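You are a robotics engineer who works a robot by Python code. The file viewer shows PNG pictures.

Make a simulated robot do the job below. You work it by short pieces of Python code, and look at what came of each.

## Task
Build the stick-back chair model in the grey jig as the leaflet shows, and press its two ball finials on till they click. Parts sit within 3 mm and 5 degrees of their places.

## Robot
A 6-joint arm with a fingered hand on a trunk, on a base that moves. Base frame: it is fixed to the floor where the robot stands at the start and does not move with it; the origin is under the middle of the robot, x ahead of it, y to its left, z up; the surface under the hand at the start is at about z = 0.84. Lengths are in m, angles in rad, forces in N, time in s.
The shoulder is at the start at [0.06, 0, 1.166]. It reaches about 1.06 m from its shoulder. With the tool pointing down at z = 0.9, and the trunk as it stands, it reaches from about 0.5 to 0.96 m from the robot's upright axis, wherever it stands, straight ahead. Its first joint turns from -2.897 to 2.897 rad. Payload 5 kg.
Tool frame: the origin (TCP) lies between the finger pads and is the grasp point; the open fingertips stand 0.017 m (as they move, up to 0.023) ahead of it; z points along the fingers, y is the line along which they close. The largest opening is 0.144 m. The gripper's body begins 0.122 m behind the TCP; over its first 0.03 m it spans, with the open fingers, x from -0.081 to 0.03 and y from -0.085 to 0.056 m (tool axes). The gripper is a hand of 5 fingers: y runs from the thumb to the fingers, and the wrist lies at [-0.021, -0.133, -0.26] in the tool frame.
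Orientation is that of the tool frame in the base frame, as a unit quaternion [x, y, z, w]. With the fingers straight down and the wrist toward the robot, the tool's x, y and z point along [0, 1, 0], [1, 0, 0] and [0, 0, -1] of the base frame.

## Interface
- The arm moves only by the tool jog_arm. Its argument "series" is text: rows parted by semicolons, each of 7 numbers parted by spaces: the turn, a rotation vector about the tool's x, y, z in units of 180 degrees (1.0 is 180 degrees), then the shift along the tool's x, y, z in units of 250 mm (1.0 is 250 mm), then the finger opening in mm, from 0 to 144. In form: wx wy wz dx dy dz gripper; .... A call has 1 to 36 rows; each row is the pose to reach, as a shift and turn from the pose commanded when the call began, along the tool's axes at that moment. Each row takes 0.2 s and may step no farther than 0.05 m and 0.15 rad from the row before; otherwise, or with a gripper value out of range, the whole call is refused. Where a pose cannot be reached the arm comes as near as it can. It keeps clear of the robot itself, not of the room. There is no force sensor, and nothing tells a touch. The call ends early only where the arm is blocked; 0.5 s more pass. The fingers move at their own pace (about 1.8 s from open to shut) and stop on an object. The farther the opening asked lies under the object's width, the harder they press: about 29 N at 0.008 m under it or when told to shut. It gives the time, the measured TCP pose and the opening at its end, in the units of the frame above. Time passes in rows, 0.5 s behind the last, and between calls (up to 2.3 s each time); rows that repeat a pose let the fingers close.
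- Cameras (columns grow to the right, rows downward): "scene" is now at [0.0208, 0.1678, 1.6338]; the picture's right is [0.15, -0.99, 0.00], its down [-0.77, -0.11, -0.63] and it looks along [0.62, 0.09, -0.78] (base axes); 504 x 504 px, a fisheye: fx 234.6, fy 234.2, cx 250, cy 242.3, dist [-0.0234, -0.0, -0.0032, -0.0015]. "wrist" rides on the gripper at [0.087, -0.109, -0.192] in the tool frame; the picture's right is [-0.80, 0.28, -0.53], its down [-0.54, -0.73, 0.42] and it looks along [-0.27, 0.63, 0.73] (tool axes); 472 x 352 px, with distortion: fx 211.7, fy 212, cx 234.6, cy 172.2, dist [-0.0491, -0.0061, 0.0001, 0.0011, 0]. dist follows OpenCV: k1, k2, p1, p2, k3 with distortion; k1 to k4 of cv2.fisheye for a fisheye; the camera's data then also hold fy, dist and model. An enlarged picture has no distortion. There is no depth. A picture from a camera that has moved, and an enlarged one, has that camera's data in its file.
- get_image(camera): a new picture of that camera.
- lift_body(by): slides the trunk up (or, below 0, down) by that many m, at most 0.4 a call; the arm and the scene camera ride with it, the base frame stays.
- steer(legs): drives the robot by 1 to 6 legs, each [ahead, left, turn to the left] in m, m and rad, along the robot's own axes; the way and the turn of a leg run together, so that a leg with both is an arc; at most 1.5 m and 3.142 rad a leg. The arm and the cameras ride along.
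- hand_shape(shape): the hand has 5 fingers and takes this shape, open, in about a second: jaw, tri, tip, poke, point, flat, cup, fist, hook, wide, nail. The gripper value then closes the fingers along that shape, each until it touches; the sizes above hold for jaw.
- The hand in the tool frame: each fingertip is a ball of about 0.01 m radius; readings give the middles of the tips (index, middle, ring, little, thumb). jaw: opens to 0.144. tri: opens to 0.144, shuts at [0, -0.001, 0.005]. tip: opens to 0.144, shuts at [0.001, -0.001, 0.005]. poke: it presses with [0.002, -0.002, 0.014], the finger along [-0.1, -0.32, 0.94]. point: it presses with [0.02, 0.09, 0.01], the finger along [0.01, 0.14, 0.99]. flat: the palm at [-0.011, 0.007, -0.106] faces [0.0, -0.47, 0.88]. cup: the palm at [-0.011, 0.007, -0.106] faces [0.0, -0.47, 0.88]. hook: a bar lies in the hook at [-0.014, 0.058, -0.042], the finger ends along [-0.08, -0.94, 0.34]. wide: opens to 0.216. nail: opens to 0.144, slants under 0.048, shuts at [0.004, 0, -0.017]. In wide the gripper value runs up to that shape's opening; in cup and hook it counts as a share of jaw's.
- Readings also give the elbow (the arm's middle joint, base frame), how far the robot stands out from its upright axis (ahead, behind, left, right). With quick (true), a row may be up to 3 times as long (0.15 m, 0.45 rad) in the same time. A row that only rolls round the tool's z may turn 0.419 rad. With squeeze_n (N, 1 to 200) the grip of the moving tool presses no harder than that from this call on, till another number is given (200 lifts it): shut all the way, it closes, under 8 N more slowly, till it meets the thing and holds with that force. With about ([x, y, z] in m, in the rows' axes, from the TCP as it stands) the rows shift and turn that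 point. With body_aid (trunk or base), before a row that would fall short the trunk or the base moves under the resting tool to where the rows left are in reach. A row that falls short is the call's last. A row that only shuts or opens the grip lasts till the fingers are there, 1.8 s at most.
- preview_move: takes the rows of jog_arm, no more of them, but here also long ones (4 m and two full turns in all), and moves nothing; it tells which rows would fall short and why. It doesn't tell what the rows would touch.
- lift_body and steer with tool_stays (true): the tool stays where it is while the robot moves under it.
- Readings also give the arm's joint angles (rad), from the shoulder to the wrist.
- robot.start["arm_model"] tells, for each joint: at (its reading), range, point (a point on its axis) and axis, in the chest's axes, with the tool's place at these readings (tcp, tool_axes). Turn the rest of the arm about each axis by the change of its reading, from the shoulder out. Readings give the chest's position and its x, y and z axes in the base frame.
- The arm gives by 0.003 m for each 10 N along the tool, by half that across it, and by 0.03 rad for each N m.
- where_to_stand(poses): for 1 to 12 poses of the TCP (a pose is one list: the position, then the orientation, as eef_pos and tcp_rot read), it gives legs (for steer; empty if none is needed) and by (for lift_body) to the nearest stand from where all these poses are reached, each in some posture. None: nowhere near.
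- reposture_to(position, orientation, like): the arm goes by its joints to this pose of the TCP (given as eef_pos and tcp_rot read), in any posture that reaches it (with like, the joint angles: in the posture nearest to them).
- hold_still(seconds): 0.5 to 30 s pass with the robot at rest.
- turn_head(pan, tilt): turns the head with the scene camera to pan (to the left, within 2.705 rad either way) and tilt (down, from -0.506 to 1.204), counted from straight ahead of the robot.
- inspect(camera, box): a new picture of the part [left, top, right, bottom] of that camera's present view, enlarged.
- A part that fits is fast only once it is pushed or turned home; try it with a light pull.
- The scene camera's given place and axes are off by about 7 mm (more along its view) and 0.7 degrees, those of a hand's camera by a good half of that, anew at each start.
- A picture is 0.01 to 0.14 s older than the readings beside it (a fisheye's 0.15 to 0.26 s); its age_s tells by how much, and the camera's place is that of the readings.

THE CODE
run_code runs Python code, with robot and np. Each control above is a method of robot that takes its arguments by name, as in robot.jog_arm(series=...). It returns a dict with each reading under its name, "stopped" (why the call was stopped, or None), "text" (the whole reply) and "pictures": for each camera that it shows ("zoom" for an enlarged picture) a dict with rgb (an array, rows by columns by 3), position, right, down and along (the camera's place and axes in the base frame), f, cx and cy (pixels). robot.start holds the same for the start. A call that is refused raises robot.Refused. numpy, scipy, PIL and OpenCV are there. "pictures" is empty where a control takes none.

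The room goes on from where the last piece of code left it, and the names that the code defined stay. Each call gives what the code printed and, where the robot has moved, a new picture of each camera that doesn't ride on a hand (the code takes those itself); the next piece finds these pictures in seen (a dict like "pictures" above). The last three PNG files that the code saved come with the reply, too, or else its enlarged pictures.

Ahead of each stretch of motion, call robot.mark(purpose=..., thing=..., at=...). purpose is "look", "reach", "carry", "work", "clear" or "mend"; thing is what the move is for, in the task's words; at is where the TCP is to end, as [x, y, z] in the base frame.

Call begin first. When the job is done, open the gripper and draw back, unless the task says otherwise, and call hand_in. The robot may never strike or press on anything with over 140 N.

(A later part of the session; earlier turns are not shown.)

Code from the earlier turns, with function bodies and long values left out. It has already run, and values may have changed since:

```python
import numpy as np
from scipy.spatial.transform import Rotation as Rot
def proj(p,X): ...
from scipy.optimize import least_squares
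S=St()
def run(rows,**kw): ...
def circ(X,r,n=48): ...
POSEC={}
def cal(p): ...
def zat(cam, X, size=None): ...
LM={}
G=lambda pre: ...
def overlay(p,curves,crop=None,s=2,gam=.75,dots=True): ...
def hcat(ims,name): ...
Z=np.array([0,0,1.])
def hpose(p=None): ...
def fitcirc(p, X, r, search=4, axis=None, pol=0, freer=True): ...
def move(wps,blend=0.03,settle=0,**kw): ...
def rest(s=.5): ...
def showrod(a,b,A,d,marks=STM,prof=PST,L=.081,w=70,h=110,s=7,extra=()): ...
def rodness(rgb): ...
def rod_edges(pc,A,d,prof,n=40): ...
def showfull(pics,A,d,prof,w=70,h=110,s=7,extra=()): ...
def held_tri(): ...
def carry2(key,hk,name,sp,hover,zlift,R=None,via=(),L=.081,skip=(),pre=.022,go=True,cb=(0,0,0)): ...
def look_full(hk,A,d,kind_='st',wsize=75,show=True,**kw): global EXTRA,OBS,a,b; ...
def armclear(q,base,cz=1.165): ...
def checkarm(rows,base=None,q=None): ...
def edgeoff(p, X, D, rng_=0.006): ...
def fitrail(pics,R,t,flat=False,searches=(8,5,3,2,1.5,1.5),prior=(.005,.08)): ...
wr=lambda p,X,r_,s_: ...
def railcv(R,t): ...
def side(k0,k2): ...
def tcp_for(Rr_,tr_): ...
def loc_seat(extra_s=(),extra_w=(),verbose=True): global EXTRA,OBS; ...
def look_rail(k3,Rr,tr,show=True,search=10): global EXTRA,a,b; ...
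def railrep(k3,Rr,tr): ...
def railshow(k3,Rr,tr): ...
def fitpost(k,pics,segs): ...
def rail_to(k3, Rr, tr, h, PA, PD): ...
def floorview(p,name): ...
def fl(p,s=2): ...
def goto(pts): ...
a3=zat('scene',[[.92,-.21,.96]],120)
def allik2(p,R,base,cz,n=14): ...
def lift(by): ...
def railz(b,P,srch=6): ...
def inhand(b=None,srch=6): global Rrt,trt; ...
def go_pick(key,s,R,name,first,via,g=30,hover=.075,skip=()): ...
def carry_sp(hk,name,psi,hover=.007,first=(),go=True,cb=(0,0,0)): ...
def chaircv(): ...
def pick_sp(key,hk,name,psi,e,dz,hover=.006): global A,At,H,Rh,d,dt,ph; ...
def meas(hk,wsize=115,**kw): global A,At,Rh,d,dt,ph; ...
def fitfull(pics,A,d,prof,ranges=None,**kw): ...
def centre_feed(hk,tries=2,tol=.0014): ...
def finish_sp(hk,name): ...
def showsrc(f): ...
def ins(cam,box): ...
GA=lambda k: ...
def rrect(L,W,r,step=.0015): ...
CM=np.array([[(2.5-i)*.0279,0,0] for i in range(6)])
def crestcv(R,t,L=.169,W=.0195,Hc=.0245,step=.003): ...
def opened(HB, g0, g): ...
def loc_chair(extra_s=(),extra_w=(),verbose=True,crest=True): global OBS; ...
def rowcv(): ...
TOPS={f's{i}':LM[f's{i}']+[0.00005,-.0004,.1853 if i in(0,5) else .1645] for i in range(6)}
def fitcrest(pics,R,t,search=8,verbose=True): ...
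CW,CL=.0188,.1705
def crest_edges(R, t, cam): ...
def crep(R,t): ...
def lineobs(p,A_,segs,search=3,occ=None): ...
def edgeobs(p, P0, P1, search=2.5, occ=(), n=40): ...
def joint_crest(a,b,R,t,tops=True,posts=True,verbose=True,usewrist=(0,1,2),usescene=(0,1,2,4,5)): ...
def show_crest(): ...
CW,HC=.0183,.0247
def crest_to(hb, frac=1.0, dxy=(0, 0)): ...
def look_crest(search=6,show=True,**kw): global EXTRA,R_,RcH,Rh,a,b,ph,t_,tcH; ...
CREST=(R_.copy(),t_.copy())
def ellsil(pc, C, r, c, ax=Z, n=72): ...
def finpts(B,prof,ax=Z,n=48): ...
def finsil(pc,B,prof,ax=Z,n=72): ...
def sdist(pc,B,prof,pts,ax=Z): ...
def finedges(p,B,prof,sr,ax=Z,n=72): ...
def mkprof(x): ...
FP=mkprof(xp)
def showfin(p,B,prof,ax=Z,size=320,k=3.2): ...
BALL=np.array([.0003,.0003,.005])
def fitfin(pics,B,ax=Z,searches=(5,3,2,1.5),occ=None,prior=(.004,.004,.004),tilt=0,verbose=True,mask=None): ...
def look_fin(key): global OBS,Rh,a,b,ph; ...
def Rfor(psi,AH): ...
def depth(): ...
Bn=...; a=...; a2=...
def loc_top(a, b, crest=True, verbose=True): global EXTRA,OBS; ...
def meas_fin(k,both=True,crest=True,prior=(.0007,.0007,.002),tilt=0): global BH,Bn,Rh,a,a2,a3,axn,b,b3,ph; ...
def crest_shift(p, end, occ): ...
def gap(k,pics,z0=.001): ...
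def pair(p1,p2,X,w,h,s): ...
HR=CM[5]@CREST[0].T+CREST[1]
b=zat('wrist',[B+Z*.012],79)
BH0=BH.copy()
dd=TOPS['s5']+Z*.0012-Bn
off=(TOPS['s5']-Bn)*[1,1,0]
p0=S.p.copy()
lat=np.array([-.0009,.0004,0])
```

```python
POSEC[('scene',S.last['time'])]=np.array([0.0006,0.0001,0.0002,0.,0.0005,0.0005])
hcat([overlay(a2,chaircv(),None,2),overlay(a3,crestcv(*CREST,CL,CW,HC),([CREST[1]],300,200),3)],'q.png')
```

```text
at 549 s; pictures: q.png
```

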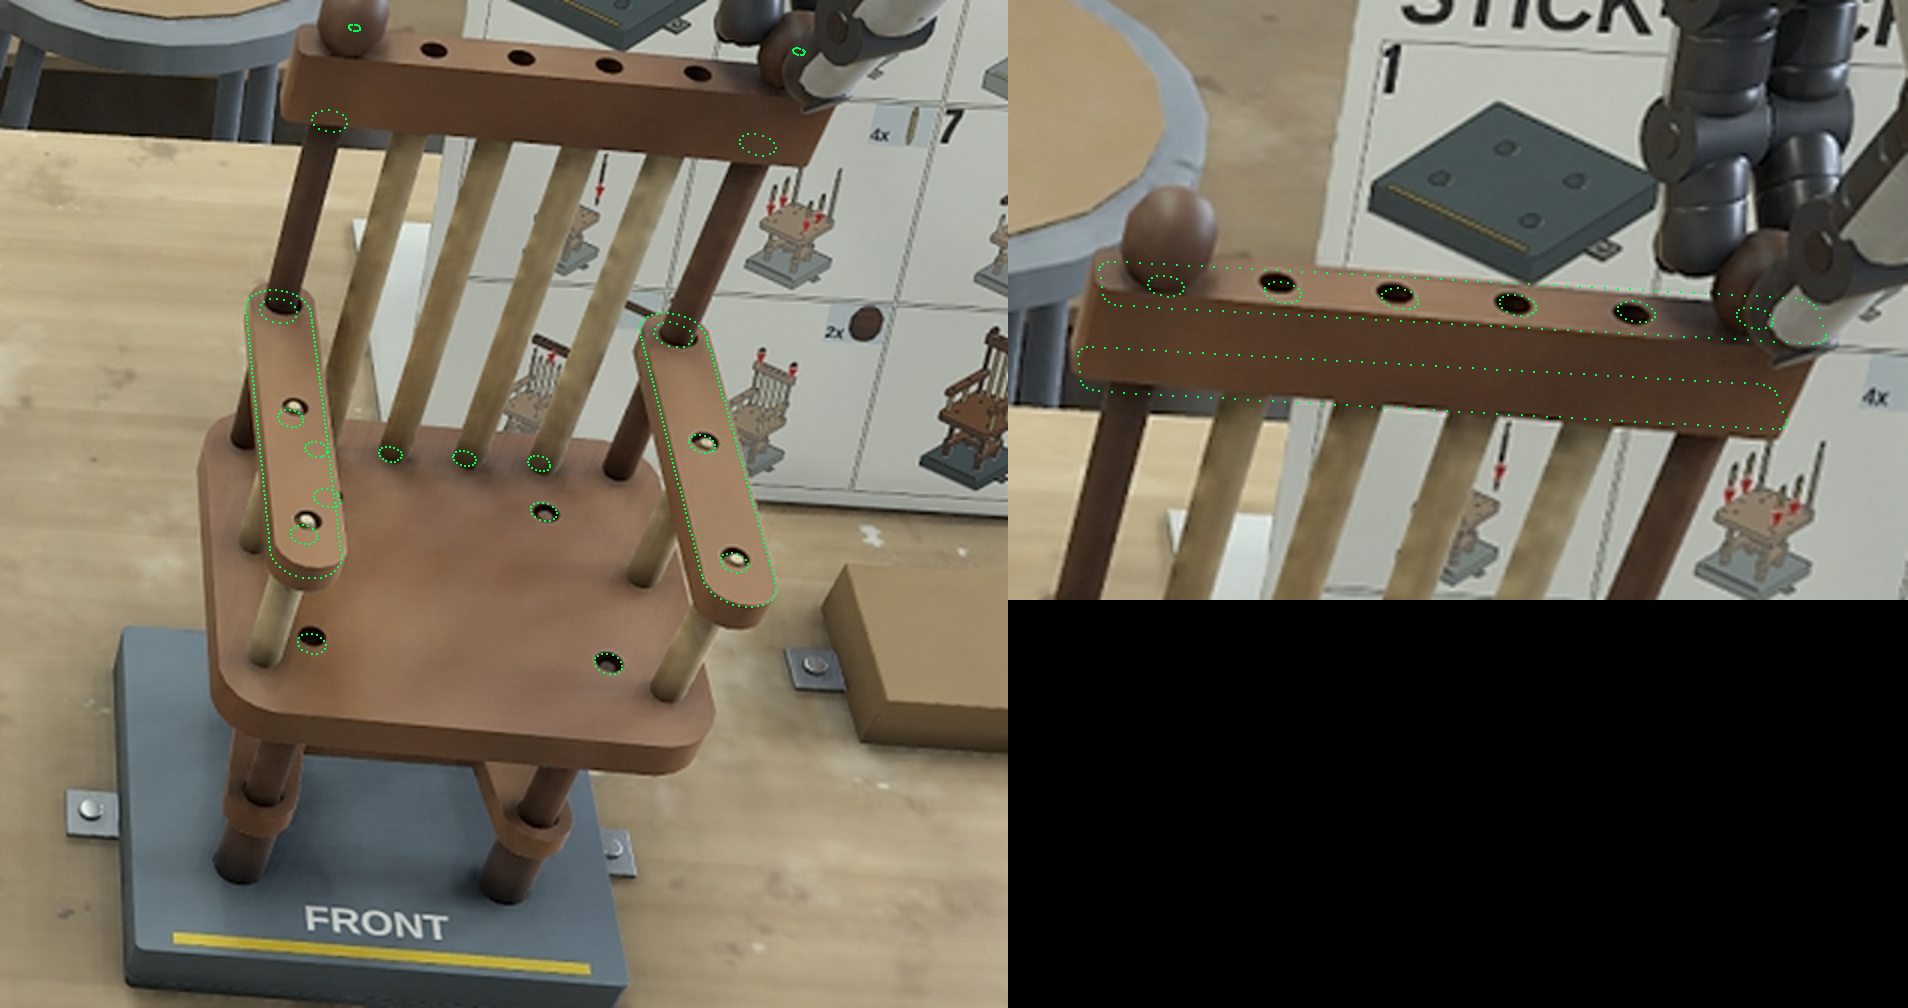

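```python
p0=S.p.copy(); pn=p0-lat*[.6,1.5,0]+Z*.0018
run([(p0+Z*.0018,S.R,0),(pn,S.R,30),(pn,S.R,30)],squeeze_n=6); rest()
a=zat('scene',[TOPS['s5']]); b=zat('wrist',[TOPS['s5']+Z*.003],100); a2,b3,a3=loc_top(a,b,False); ph,Rh=hpose()
Bn,axn=fitfin([a,b],HR+Z*.0005,Z,prior=(.002,.002,.002),searches=(4,2,1.5)); print('base - hole',(Bn-HR)*1000)
t_=np.array(S.last['fingertips']); TP=t_[[0,1,4]]@Rh.T+ph; print('tips rel. ball base mm',((TP-Bn)*1000).round(1),np.linalg.norm((TP-Bn)[:,:2],axis=1)*1000,'ball-pinch',(Bn+Z*.011-(ph+Rh@BALL))*1000)
hcat([overlay(a2,chaircv(),None,2),overlay(a3,crestcv(*CREST,CL,CW,HC),([CREST[1]],300,200),3)],'q.png'); hcat([showfin(a,Bn,FP,axn,700,4.5),showfin(b,Bn,FP,axn,700,4.5)],'p.png')
```

```text
t 550.2 pos [0.6677 0.1648 1.1966] err mm [-1.4  1.3  1.5] rot err [-0.0033  0.0001  0.0034] w 0.0301 stop None
  tips [0.0118, 0.0249, 0.0051] [-0.0004, -0.0275, 0.004] q [0.297, 0.237, 0.0, 1.543, 0.229, 0.927, -1.025] chest [-0.0408, 0.252, 1.1623]
t 550.7 pos [0.6677 0.1648 1.1967] err mm [-1.4  1.3  1.6] rot err [-0.0033  0.0001  0.0034] w 0.0301 stop None
  tips [0.0118, 0.0249, 0.0051] [-0.0004, -0.0275, 0.004] q [0.297, 0.237, 0.0, 1.543, 0.229, 0.927, -1.025] chest [-0.0408, 0.252, 1.1623]
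 loc scene 4 0 [ 0.0013  0.0004  0.0001 -0.0009  0.0002 -0.0034] chi 1.22
 loc wrist 4 0 [-0.0003 -0.0013 -0.0002  0.0036 -0.0022 -0.0034] chi 0.9
finial base [0.6676 0.166  1.1791] tilt [-0. -0.] inl [(47, 0.83), (54, 1.0)]
base - hole [-0.8874  1.1299  1.6478]
tips rel. ball base mm [[ 21.2  18.2  11.6]
 [ 27.6  -5.2  10.7]
 [-26.1  -7.5  10. ]] [27.9215 28.0602 27.1276] ball-pinch [-0.559  -0.561   0.5113]
at 551 s; pictures: scene, q.png, p.png
```

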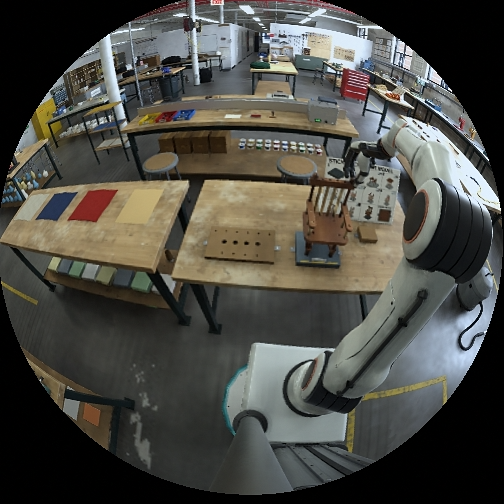

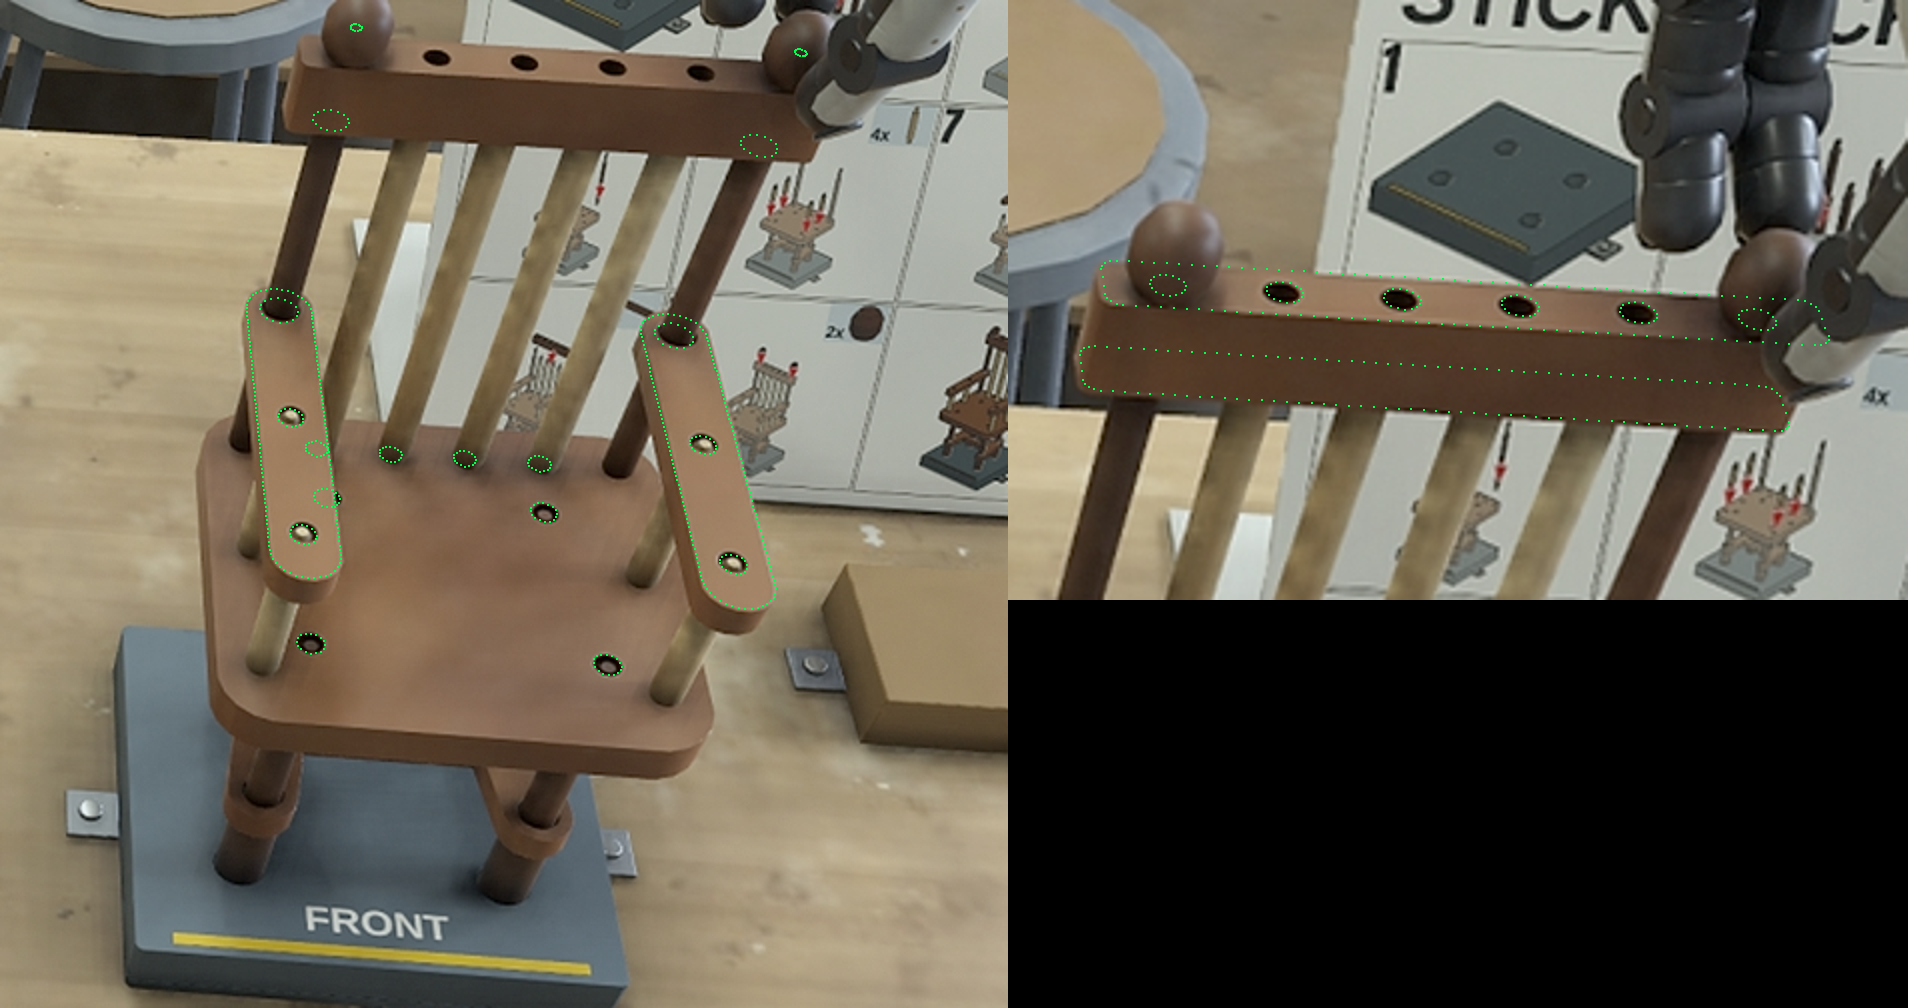

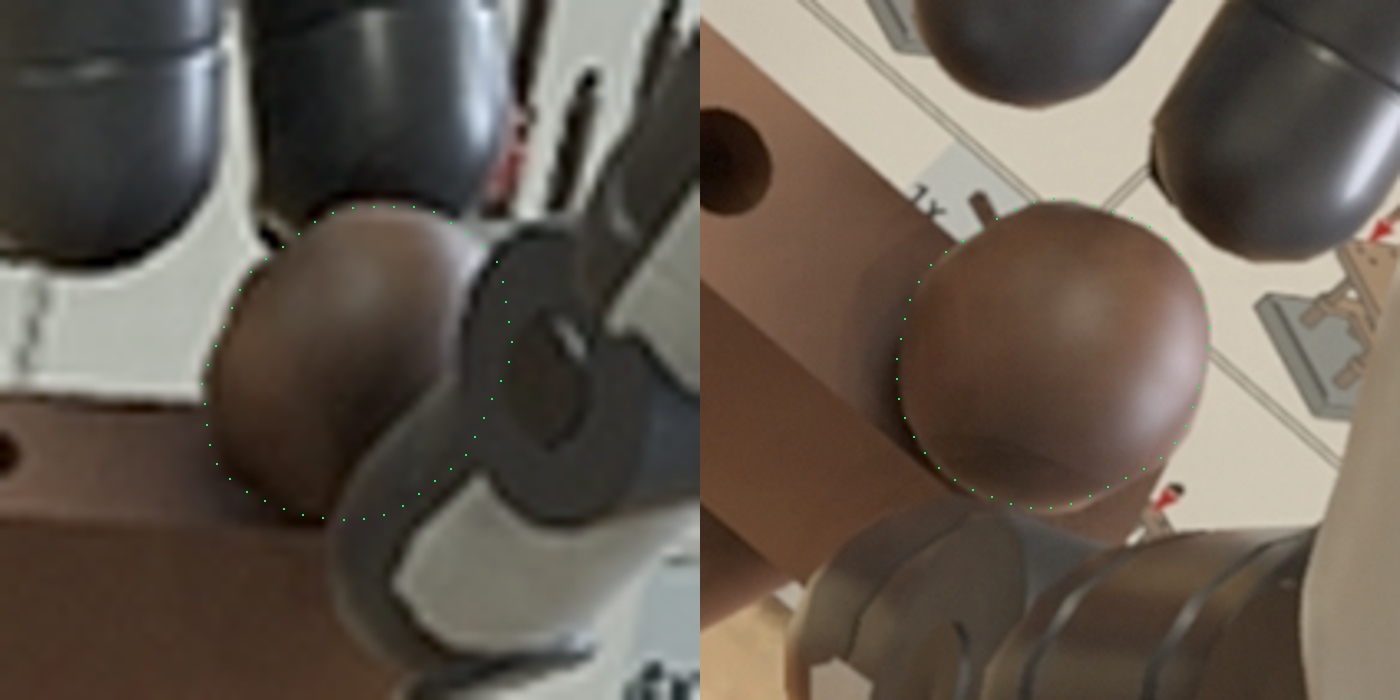

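```python
a3_n,a2_n,a_n=a3,a2,a
p0=S.p.copy(); run([(p0,S.R,0)]*3+[(p0+Z*z,S.R,0) for z in (.0018,.0036)],squeeze_n=6); rest(); print('depth',depth())
POSEC[('scene',S.last['time'])]=POSEC[('scene',a3_n['stop'])]
a=zat('scene',[TOPS['s5']]); a3=zat('scene',G('k')); a2=zat('scene',G('s')+G('m')); b=zat('wrist',[TOPS['s5']+Z*.003],100)
hcat(pair(a3_n,a3,[CREST[1]+[0,-.035,-.01]],160,120,6),'q.png'); hcat(pair(a2_n,a2,[LM['s5']+Z*.03],120,160,6),'p.png')
```

```text
t 552.8 pos [0.6668 0.1661 1.1989] err mm [-2.3  2.6  0.2] rot err [-0.0033  0.0001  0.0034] w 0.0124 stop None
  tips [0.0131, 0.0174, 0.0054] [0.0007, -0.0171, 0.0036] q [0.298, 0.236, 0.0, 1.536, 0.223, 0.935, -1.023] chest [-0.0408, 0.252, 1.1623]
t 553.3 pos [0.6669 0.1661 1.1988] err mm [-2.2  2.6  0.1] rot err [-0.0033  0.0001  0.0034] w 0.0122 stop None
  tips [0.0131, 0.0174, 0.0054] [0.0007, -0.0171, 0.0036] q [0.298, 0.236, 0.0, 1.536, 0.223, 0.935, -1.023] chest [-0.0408, 0.252, 1.1623]
depth 34.25
at 553 s; pictures: scene, q.png, p.png
```

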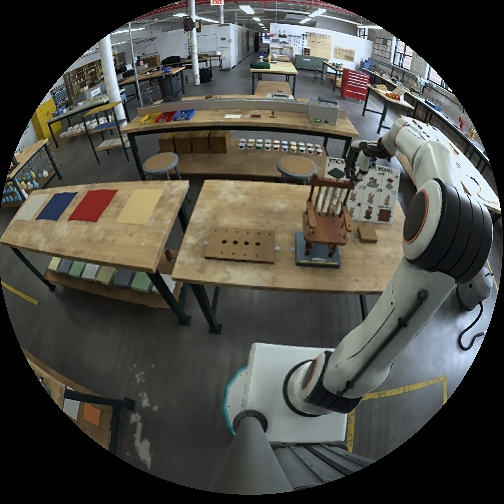

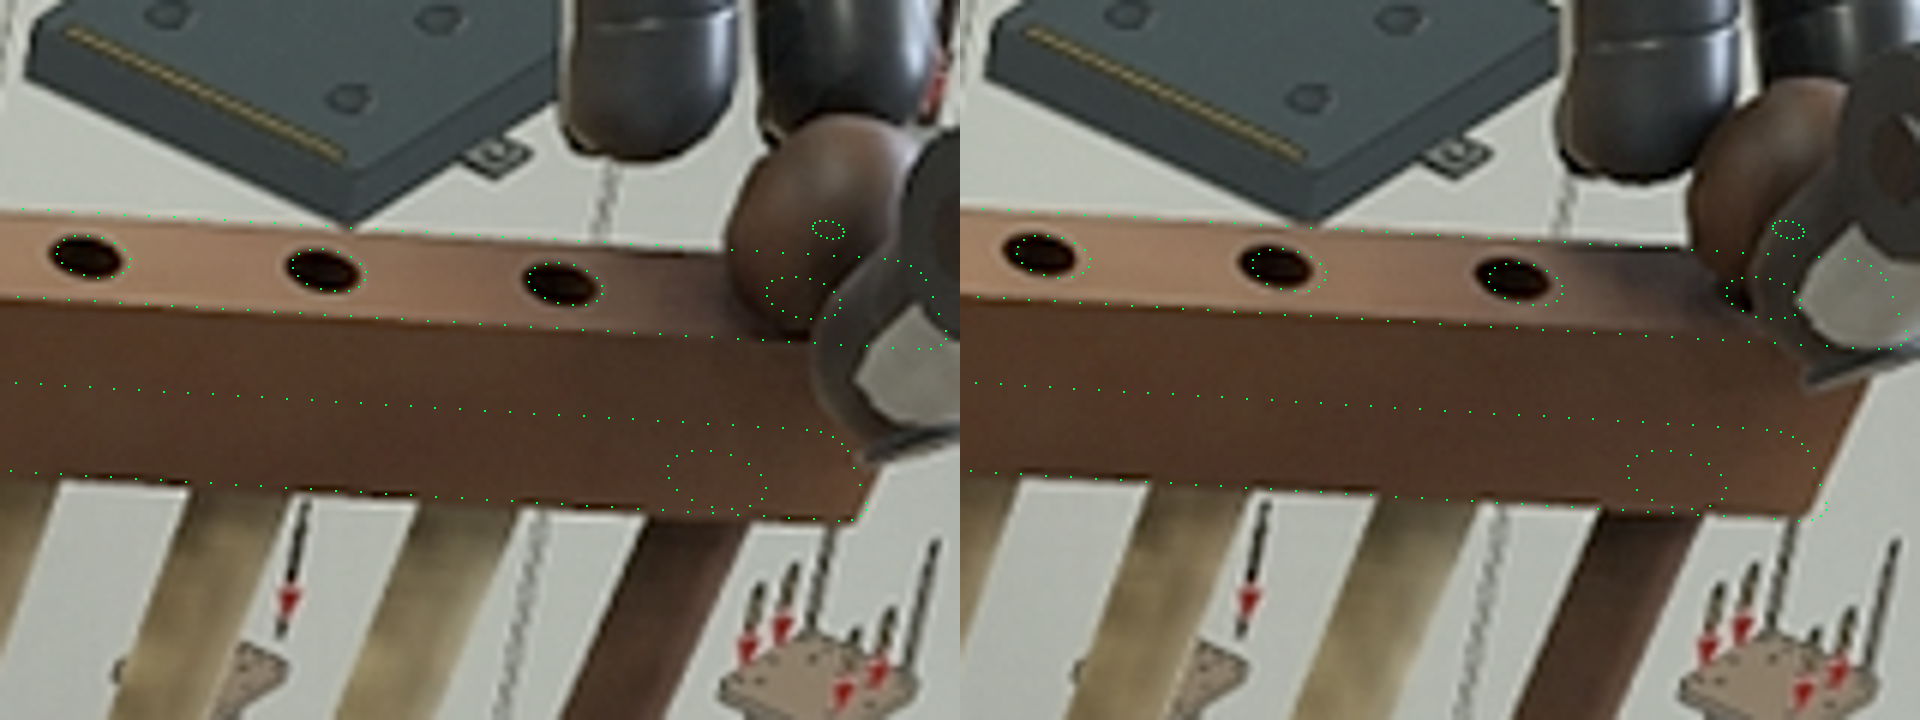

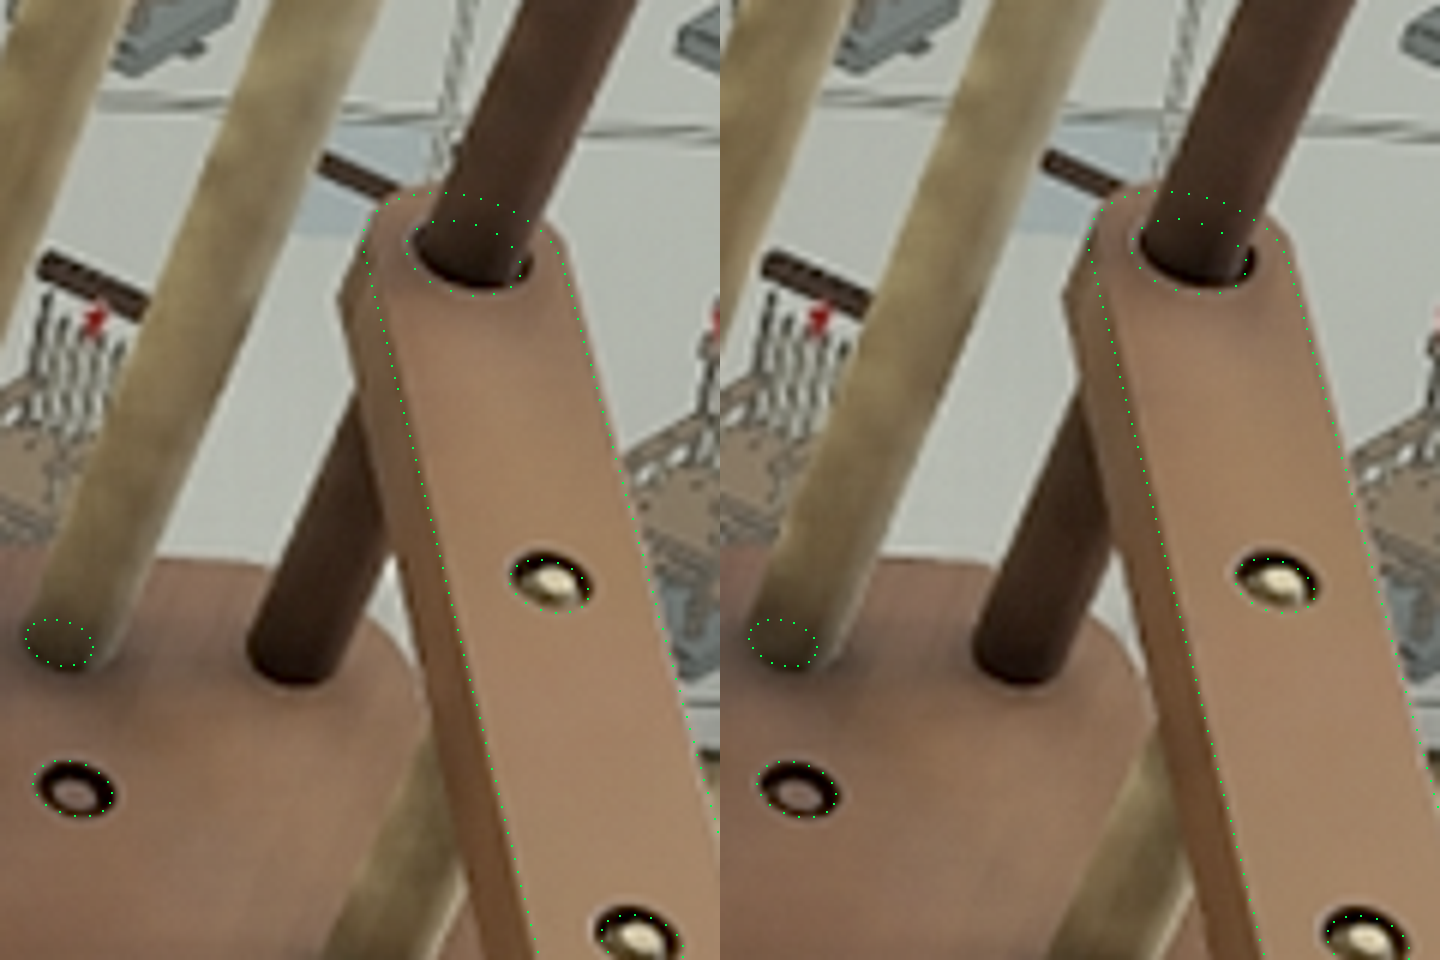

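```python
def crest_from(pics):
    R,t=CREST; ob=[]
    for p in pics:
        for i in (1,2,3,4):
            X=CM[i]@R.T+t; pc=cal(p); e_=proj(pc,circ(X,.0043,12)); Hh,W=p['rgb'].shape[:2]
            if e_.min()<10 or e_[:,0].max()>W-11 or e_[:,1].max()>Hh-11: continue
            h=fitcirc(p,X,.0043,6 if p['cam']=='scene' else 12,None,1)
            if h['inl']>.75 and abs(h['D']-8.7)<.6: ob.append((pc,i,h['uv']))
    def f(x):
        Rn=Rot.from_rotvec(x[3:]).as_matrix()@R; return np.r_[np.concatenate([(proj(pc,Rn@CM[i]+t+x[:3])[0]-uv)/.15 for pc,i,uv in ob]),x/np.r_[.003,.003,.0004,.004,.004,.02]]
    x=least_squares(f,np.zeros(6),x_scale=.001).x; print('crest shift mm',(x[:3]*1000).round(2),'deg',np.degrees(x[3:]).round(2),len(ob))
    return Rot.from_rotvec(x[3:]).as_matrix()@R,t+x[:3]
def gap1(p,H0,z0=.001,occ=None):
    v=(H0-cal(p)['position'])*[1,1,0]; v/=np.linalg.norm(v)
    Bq,_=fitfin([p],H0+Z*z0,Z,prior=(.002,.002,.004),searches=(4,2,1.5),verbose=False,occ=occ)
    r=Bq+Z*.011-cal(p)['position']; s=((H0-Bq)@v)/(r@v); Bq=Bq+r*s
    print(p['cam'],'gap mm',round((Bq[2]-H0[2])*1000,2),'side mm',round(float(np.cross(v,Bq-H0)[2]*1000),2)); return Bq
Rn,tn=crest_from([a3_n]); gl=gap1(a3_n,Rn@CM[0]+tn,occ=[]); gr=gap1(a3_n,Rn@CM[5]+tn)
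ims=[showfin(a3_n,gl,FP,Z,480,4),showfin(a3_n,gr,FP,Z,480,4)]
a2,b3,a3=loc_top(a,b,True); Rn,tn=crest_from([a3,b]); g2=gap1(a,Rn@CM[5]+tn,.004); g3=gap1(b,Rn@CM[5]+tn,.004)
ph,Rh=hpose(); Bn,axn=fitfin([a,b],g3,Z,prior=(.002,.002,.002),searches=(3,2,1.5)); print('base - hole',(Bn-(Rn@CM[5]+tn))*1000); BH=Rh.T@(Bn-ph); print('in hand',BH,BH0)
t_=np.array(S.last['fingertips']); TP=t_[[0,1,4]]@Rh.T+ph; print('tips rel. ball base mm',((TP-Bn)*1000).round(1))
hcat(ims+[showfin(a,Bn,FP,Z,480,4),showfin(b,Bn,FP,Z,480,4)],'p.png')
```

```text
crest shift mm [-0.45  0.95  0.09] deg [-0.14 -0.01 -0.18] 4
scene gap mm -0.17 side mm -0.42
scene gap mm 1.07 side mm 0.12
 loc scene 8 6 [ 0.003   0.0013  0.0004  0.0023 -0.0018  0.0026] chi 1.39
 loc wrist 6 6 [ 0.0001  0.0022  0.0001  0.0062 -0.0021  0.0023] chi 1.72
crest shift mm [ 0.16  0.15 -0.04] deg [-0.03 -0.   -0.03] 6
scene gap mm 5.28 side mm 0.64
wrist gap mm 5.72 side mm 0.35
finial base [0.6694 0.1653 1.1824] tilt [-0. -0.] inl [(33, 0.97), (30, 1.0)]
base - hole [0.7698 0.3074 4.9498]
in hand [0.0003 0.002  0.0158] [ 0.0007 -0.001   0.0177]
tips rel. ball base mm [[ 10.8  16.2  11.2]
 [ 17.1  -8.4  10.1]
 [-19.2  -4.9  11. ]]
at 553 s; pictures: p.png
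```

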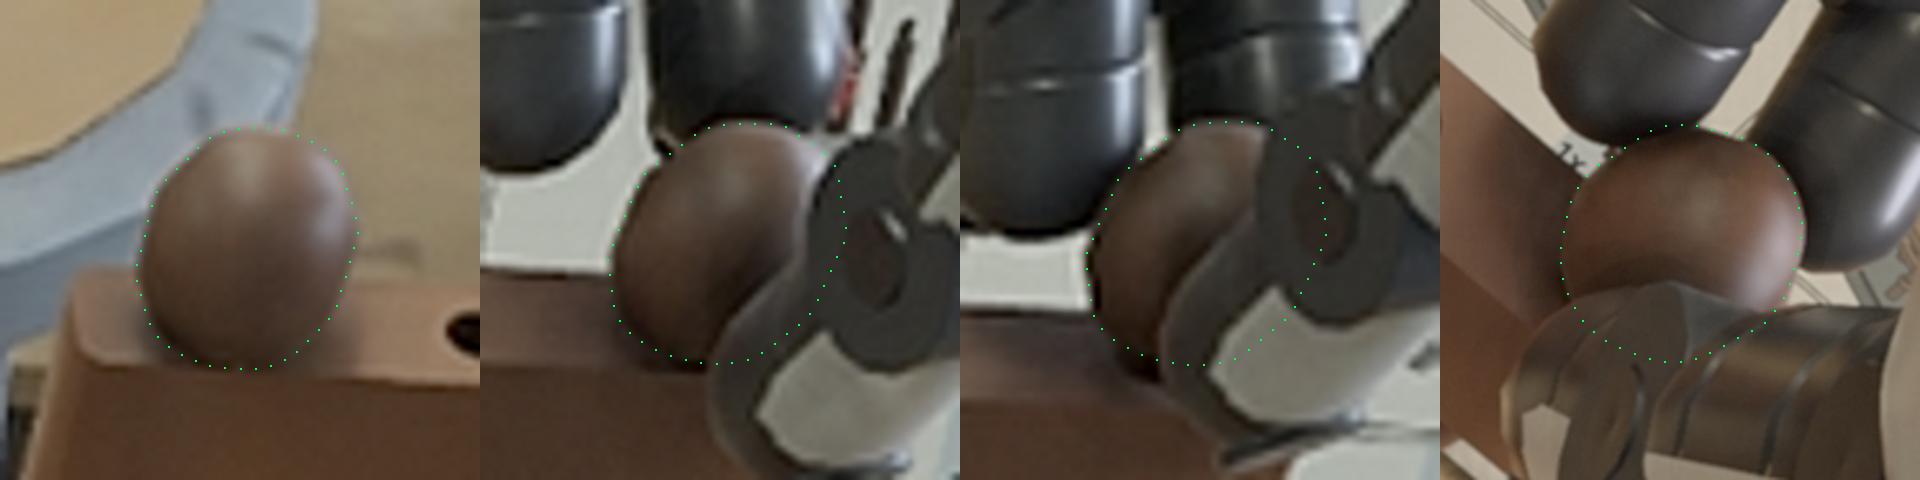

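```python
AH=Rh.T@Z; BH0=BH.copy()
robot.mark(purpose='work',thing='second ball finial',at=list(S.p+Z*.013))
move([dict(p=S.p+Z*.013+[-.0005,0,0],v=.006)]); rest(); meas_fin('s5',tilt=.04)
Rn,tn=crest_from([a3,b]); print('base - hole',(Bn-(Rn@CM[5]+tn))*1000)
```

```text
t 554.4 pos [0.668  0.1656 1.2107] err mm [-0.6  2.1 -1. ] rot err [-0.0033  0.0001  0.0034] w 0.0119 stop None
  tips [0.0131, 0.0174, 0.0054] [0.0007, -0.0171, 0.0036] q [0.298, 0.234, 0.0, 1.51, 0.202, 0.965, -1.014] chest [-0.0407, 0.252, 1.1623]
t 554.9 pos [0.6679 0.1656 1.2108] err mm [-0.7  2.1 -0.9] rot err [-0.0033  0.0001  0.0034] w 0.0119 stop None
  tips [0.0131, 0.0174, 0.0054] [0.0007, -0.0171, 0.0036] q [0.298, 0.234, 0.0, 1.51, 0.202, 0.965, -1.014] chest [-0.0408, 0.252, 1.1623]
 loc scene 8 6 [ 0.0028  0.0009 -0.0004  0.0016 -0.0018  0.0018] chi 1.32
 loc wrist 6 7 [ 0.0012  0.0014 -0.0009  0.004  -0.0042 -0.0002] chi 1.63
finial base [0.6703 0.1657 1.1944] tilt [-0.7 -1.8] inl [(35, 0.94), (33, 1.0)]
base - top [2.1  0.57 6.66] above crest 16.82 in hand shift [0.09 0.28 0.29] depth 34.2 err [-0.7  2.1 -0.9]
crest shift mm [ 0.18  0.23 -0.06] deg [-0.09 -0.01 -0.37] 6
base - hole [ 2.0216  0.6297 16.8737]
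at 555 s; pictures: scene, o.png, p.png
```

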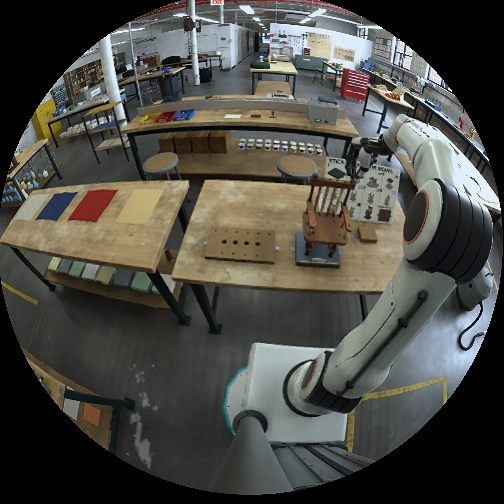

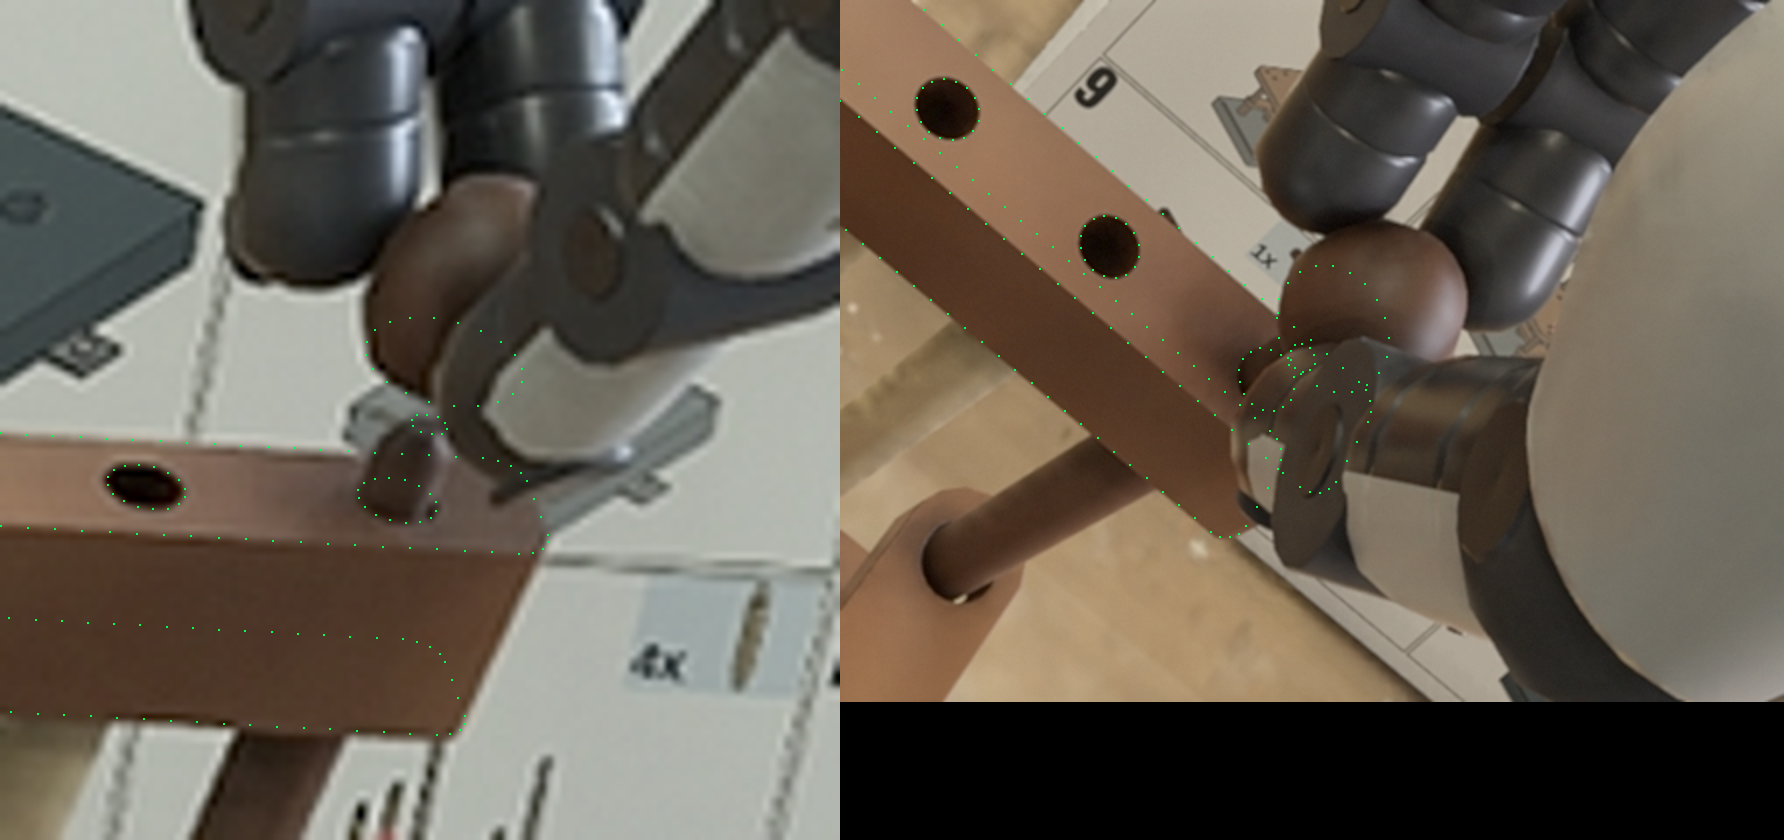

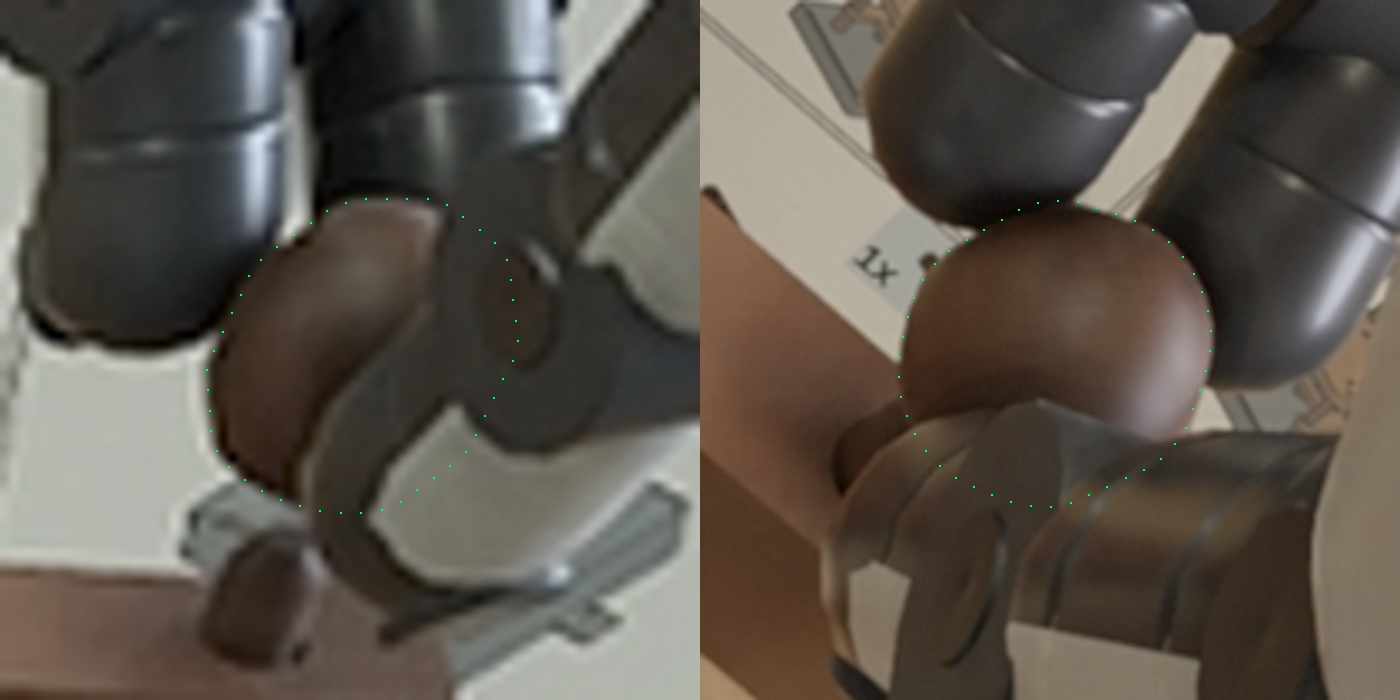

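```python
TOPS['s5']=TOPS['s5']+[-.0003,.0005,0]
dd=TOPS['s5']+Z*.0015-Bn; print(dd*1000)
move([dict(p=S.p+dd,v=.003)]); rest(); meas_fin('s5')
```

```text
[-2.4042 -0.075  -5.1576]
t 555.8 pos [0.664  0.1644 1.207 ] err mm [-2.2  1.   0.4] rot err [-0.0033  0.0001  0.0034] w 0.0119 stop None
  tips [0.0131, 0.0174, 0.0054] [0.0007, -0.0171, 0.0036] q [0.3, 0.227, 0.0, 1.529, 0.213, 0.955, -1.021] chest [-0.0408, 0.252, 1.1623]
t 556.3 pos [0.6643 0.1644 1.2067] err mm [-1.9  1.   0.1] rot err [-0.0033  0.0001  0.0034] w 0.0119 stop None
  tips [0.0131, 0.0174, 0.0054] [0.0007, -0.0171, 0.0036] q [0.3, 0.227, 0.0, 1.529, 0.213, 0.955, -1.021] chest [-0.0408, 0.252, 1.1623]
 loc scene 8 6 [ 0.0029  0.0009 -0.0003  0.0015 -0.0018  0.0017] chi 1.32
 loc wrist 6 7 [ 0.0008  0.0016  0.0004  0.0045 -0.0046 -0.0013] chi 1.65
finial base [0.6677 0.1649 1.1896] tilt [0.2 0.1] inl [(37, 0.78), (39, 1.0)]
base - top [-0.19 -0.76  1.85] above crest 12.02 in hand shift [-0.22  0.1   0.45] depth 34.2 err [-1.9  1.   0.1]
at 556 s; pictures: scene, o.png, p.png
```

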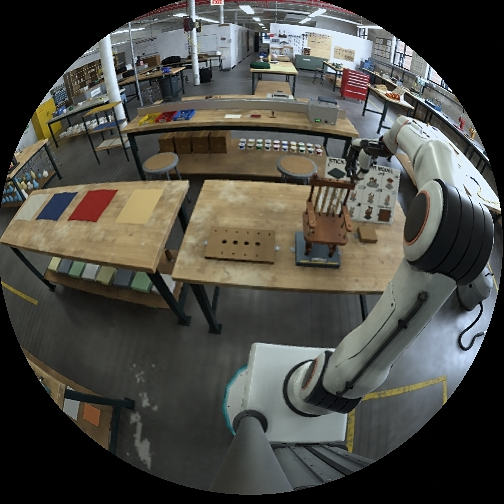

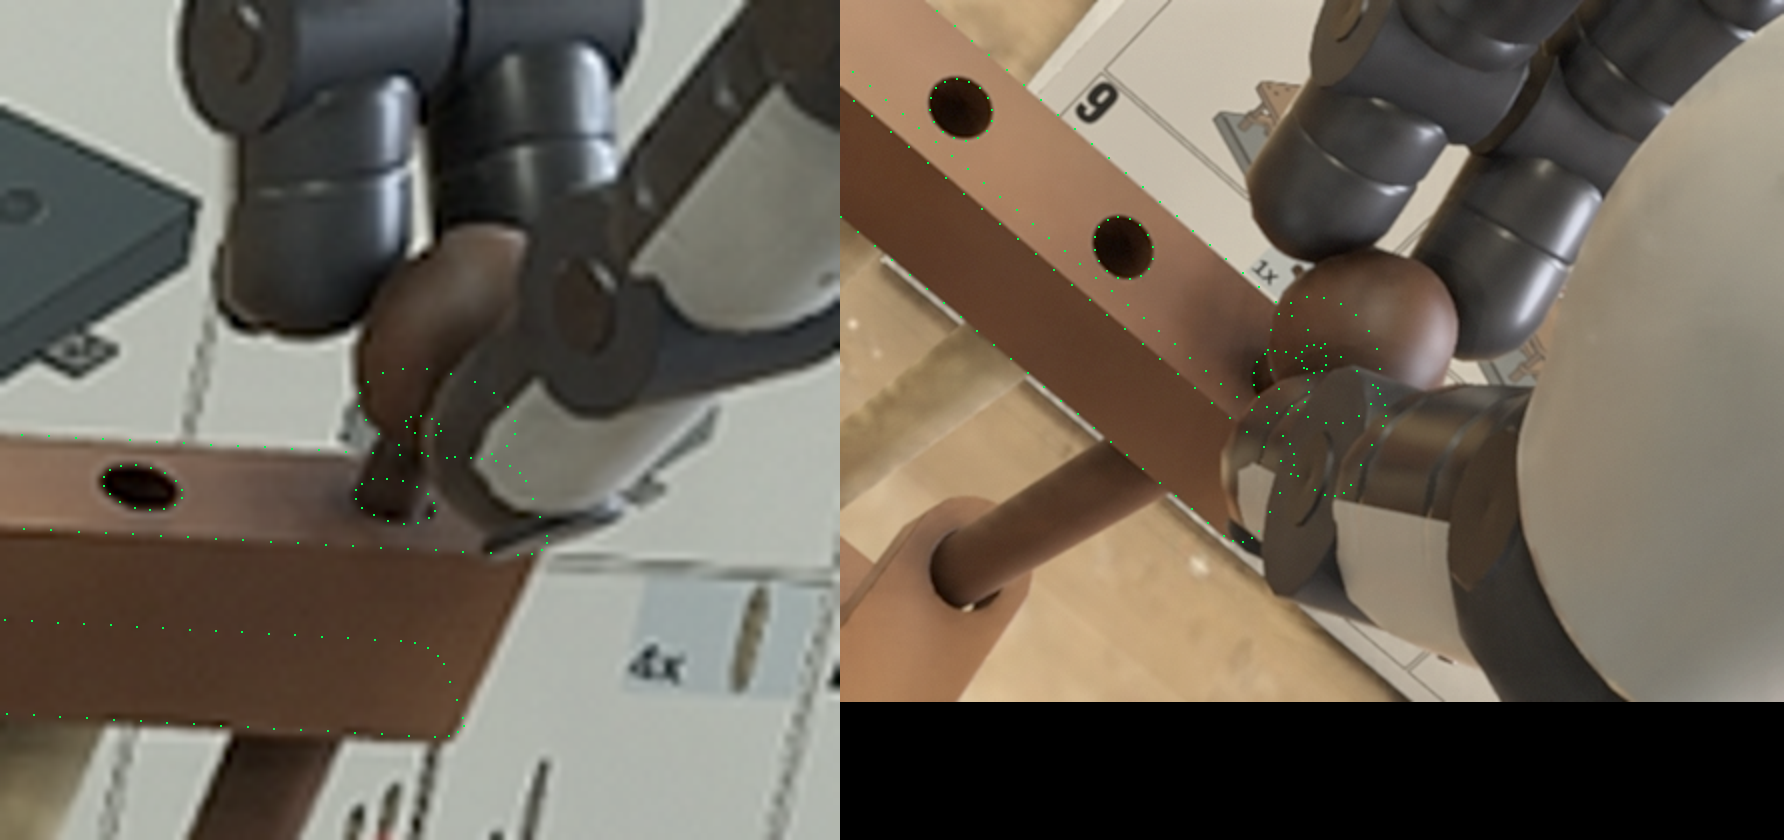

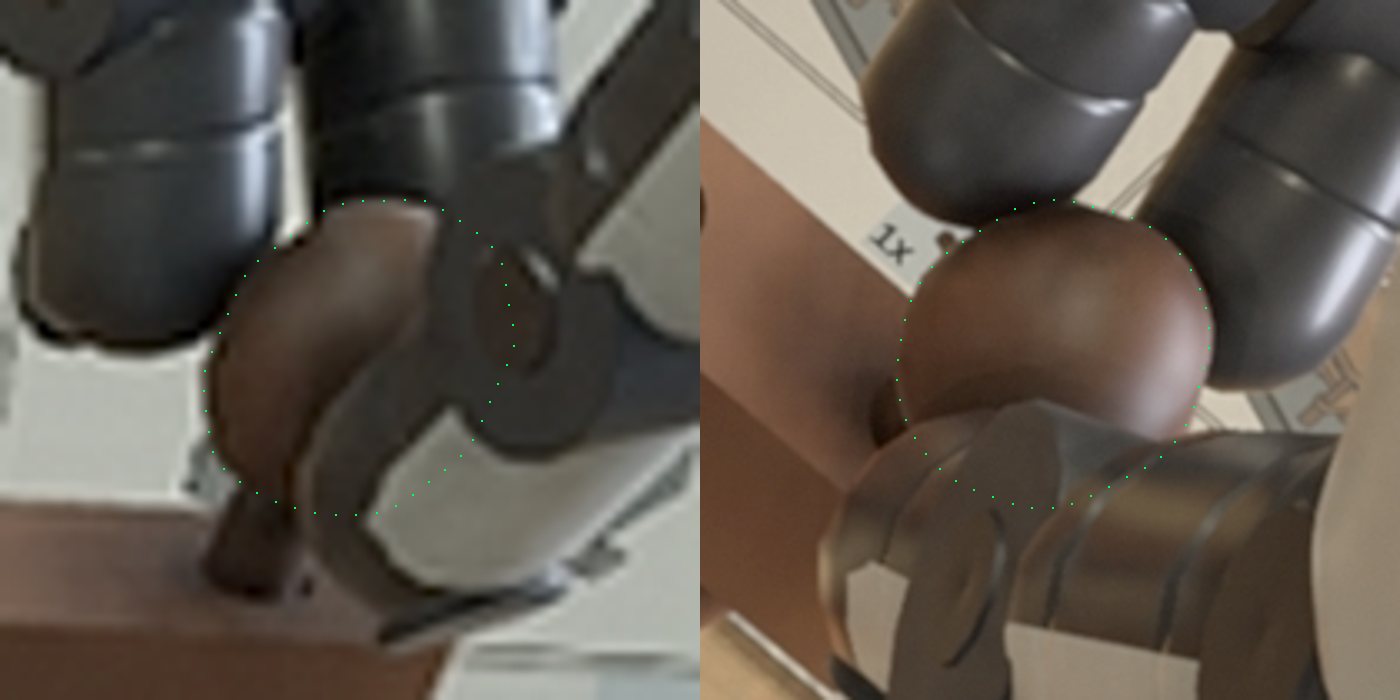

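```python
b5=zat('wrist',[Bn+Z*.011],79)
res=[]
for t0 in ([0,0],[.15,0],[-.15,0],[0,.15],[0,-.15]):
    ax0=np.r_[t0,1.]; ax0/=np.linalg.norm(ax0); C=Bn+Z*.011
    Bq,aq=fitfin([a,b5],C-ax0*.011,ax0,prior=(.003,.003,.003),tilt=.4,searches=(3,2,1.5,1.5,1.5)); res.append((Bq,aq))
Bq,aq=res[0]
hcat([showfin(a,Bq,FP,aq,650,3),showfin(b5,Bq,FP,aq,650,3),showfin(b5,Bn,FP,Z,650,3)],'p.png')
```

```text
finial base [0.6677 0.1656 1.1896] tilt [ 0.1 -4.7] inl [(38, 0.87), (38, 1.0)]
finial base [0.6676 0.1656 1.1896] tilt [ 0.4 -4.7] inl [(38, 0.87), (38, 1.0)]
finial base [0.6678 0.1656 1.1896] tilt [-0.2 -4.7] inl [(38, 0.87), (38, 1.0)]
finial base [0.6677 0.1655 1.1895] tilt [-0.  -4.5] inl [(38, 0.87), (38, 1.0)]
finial base [0.6676 0.1657 1.1896] tilt [ 0.4 -5.2] inl [(37, 0.89), (38, 1.0)]
at 556 s; pictures: p.png
```

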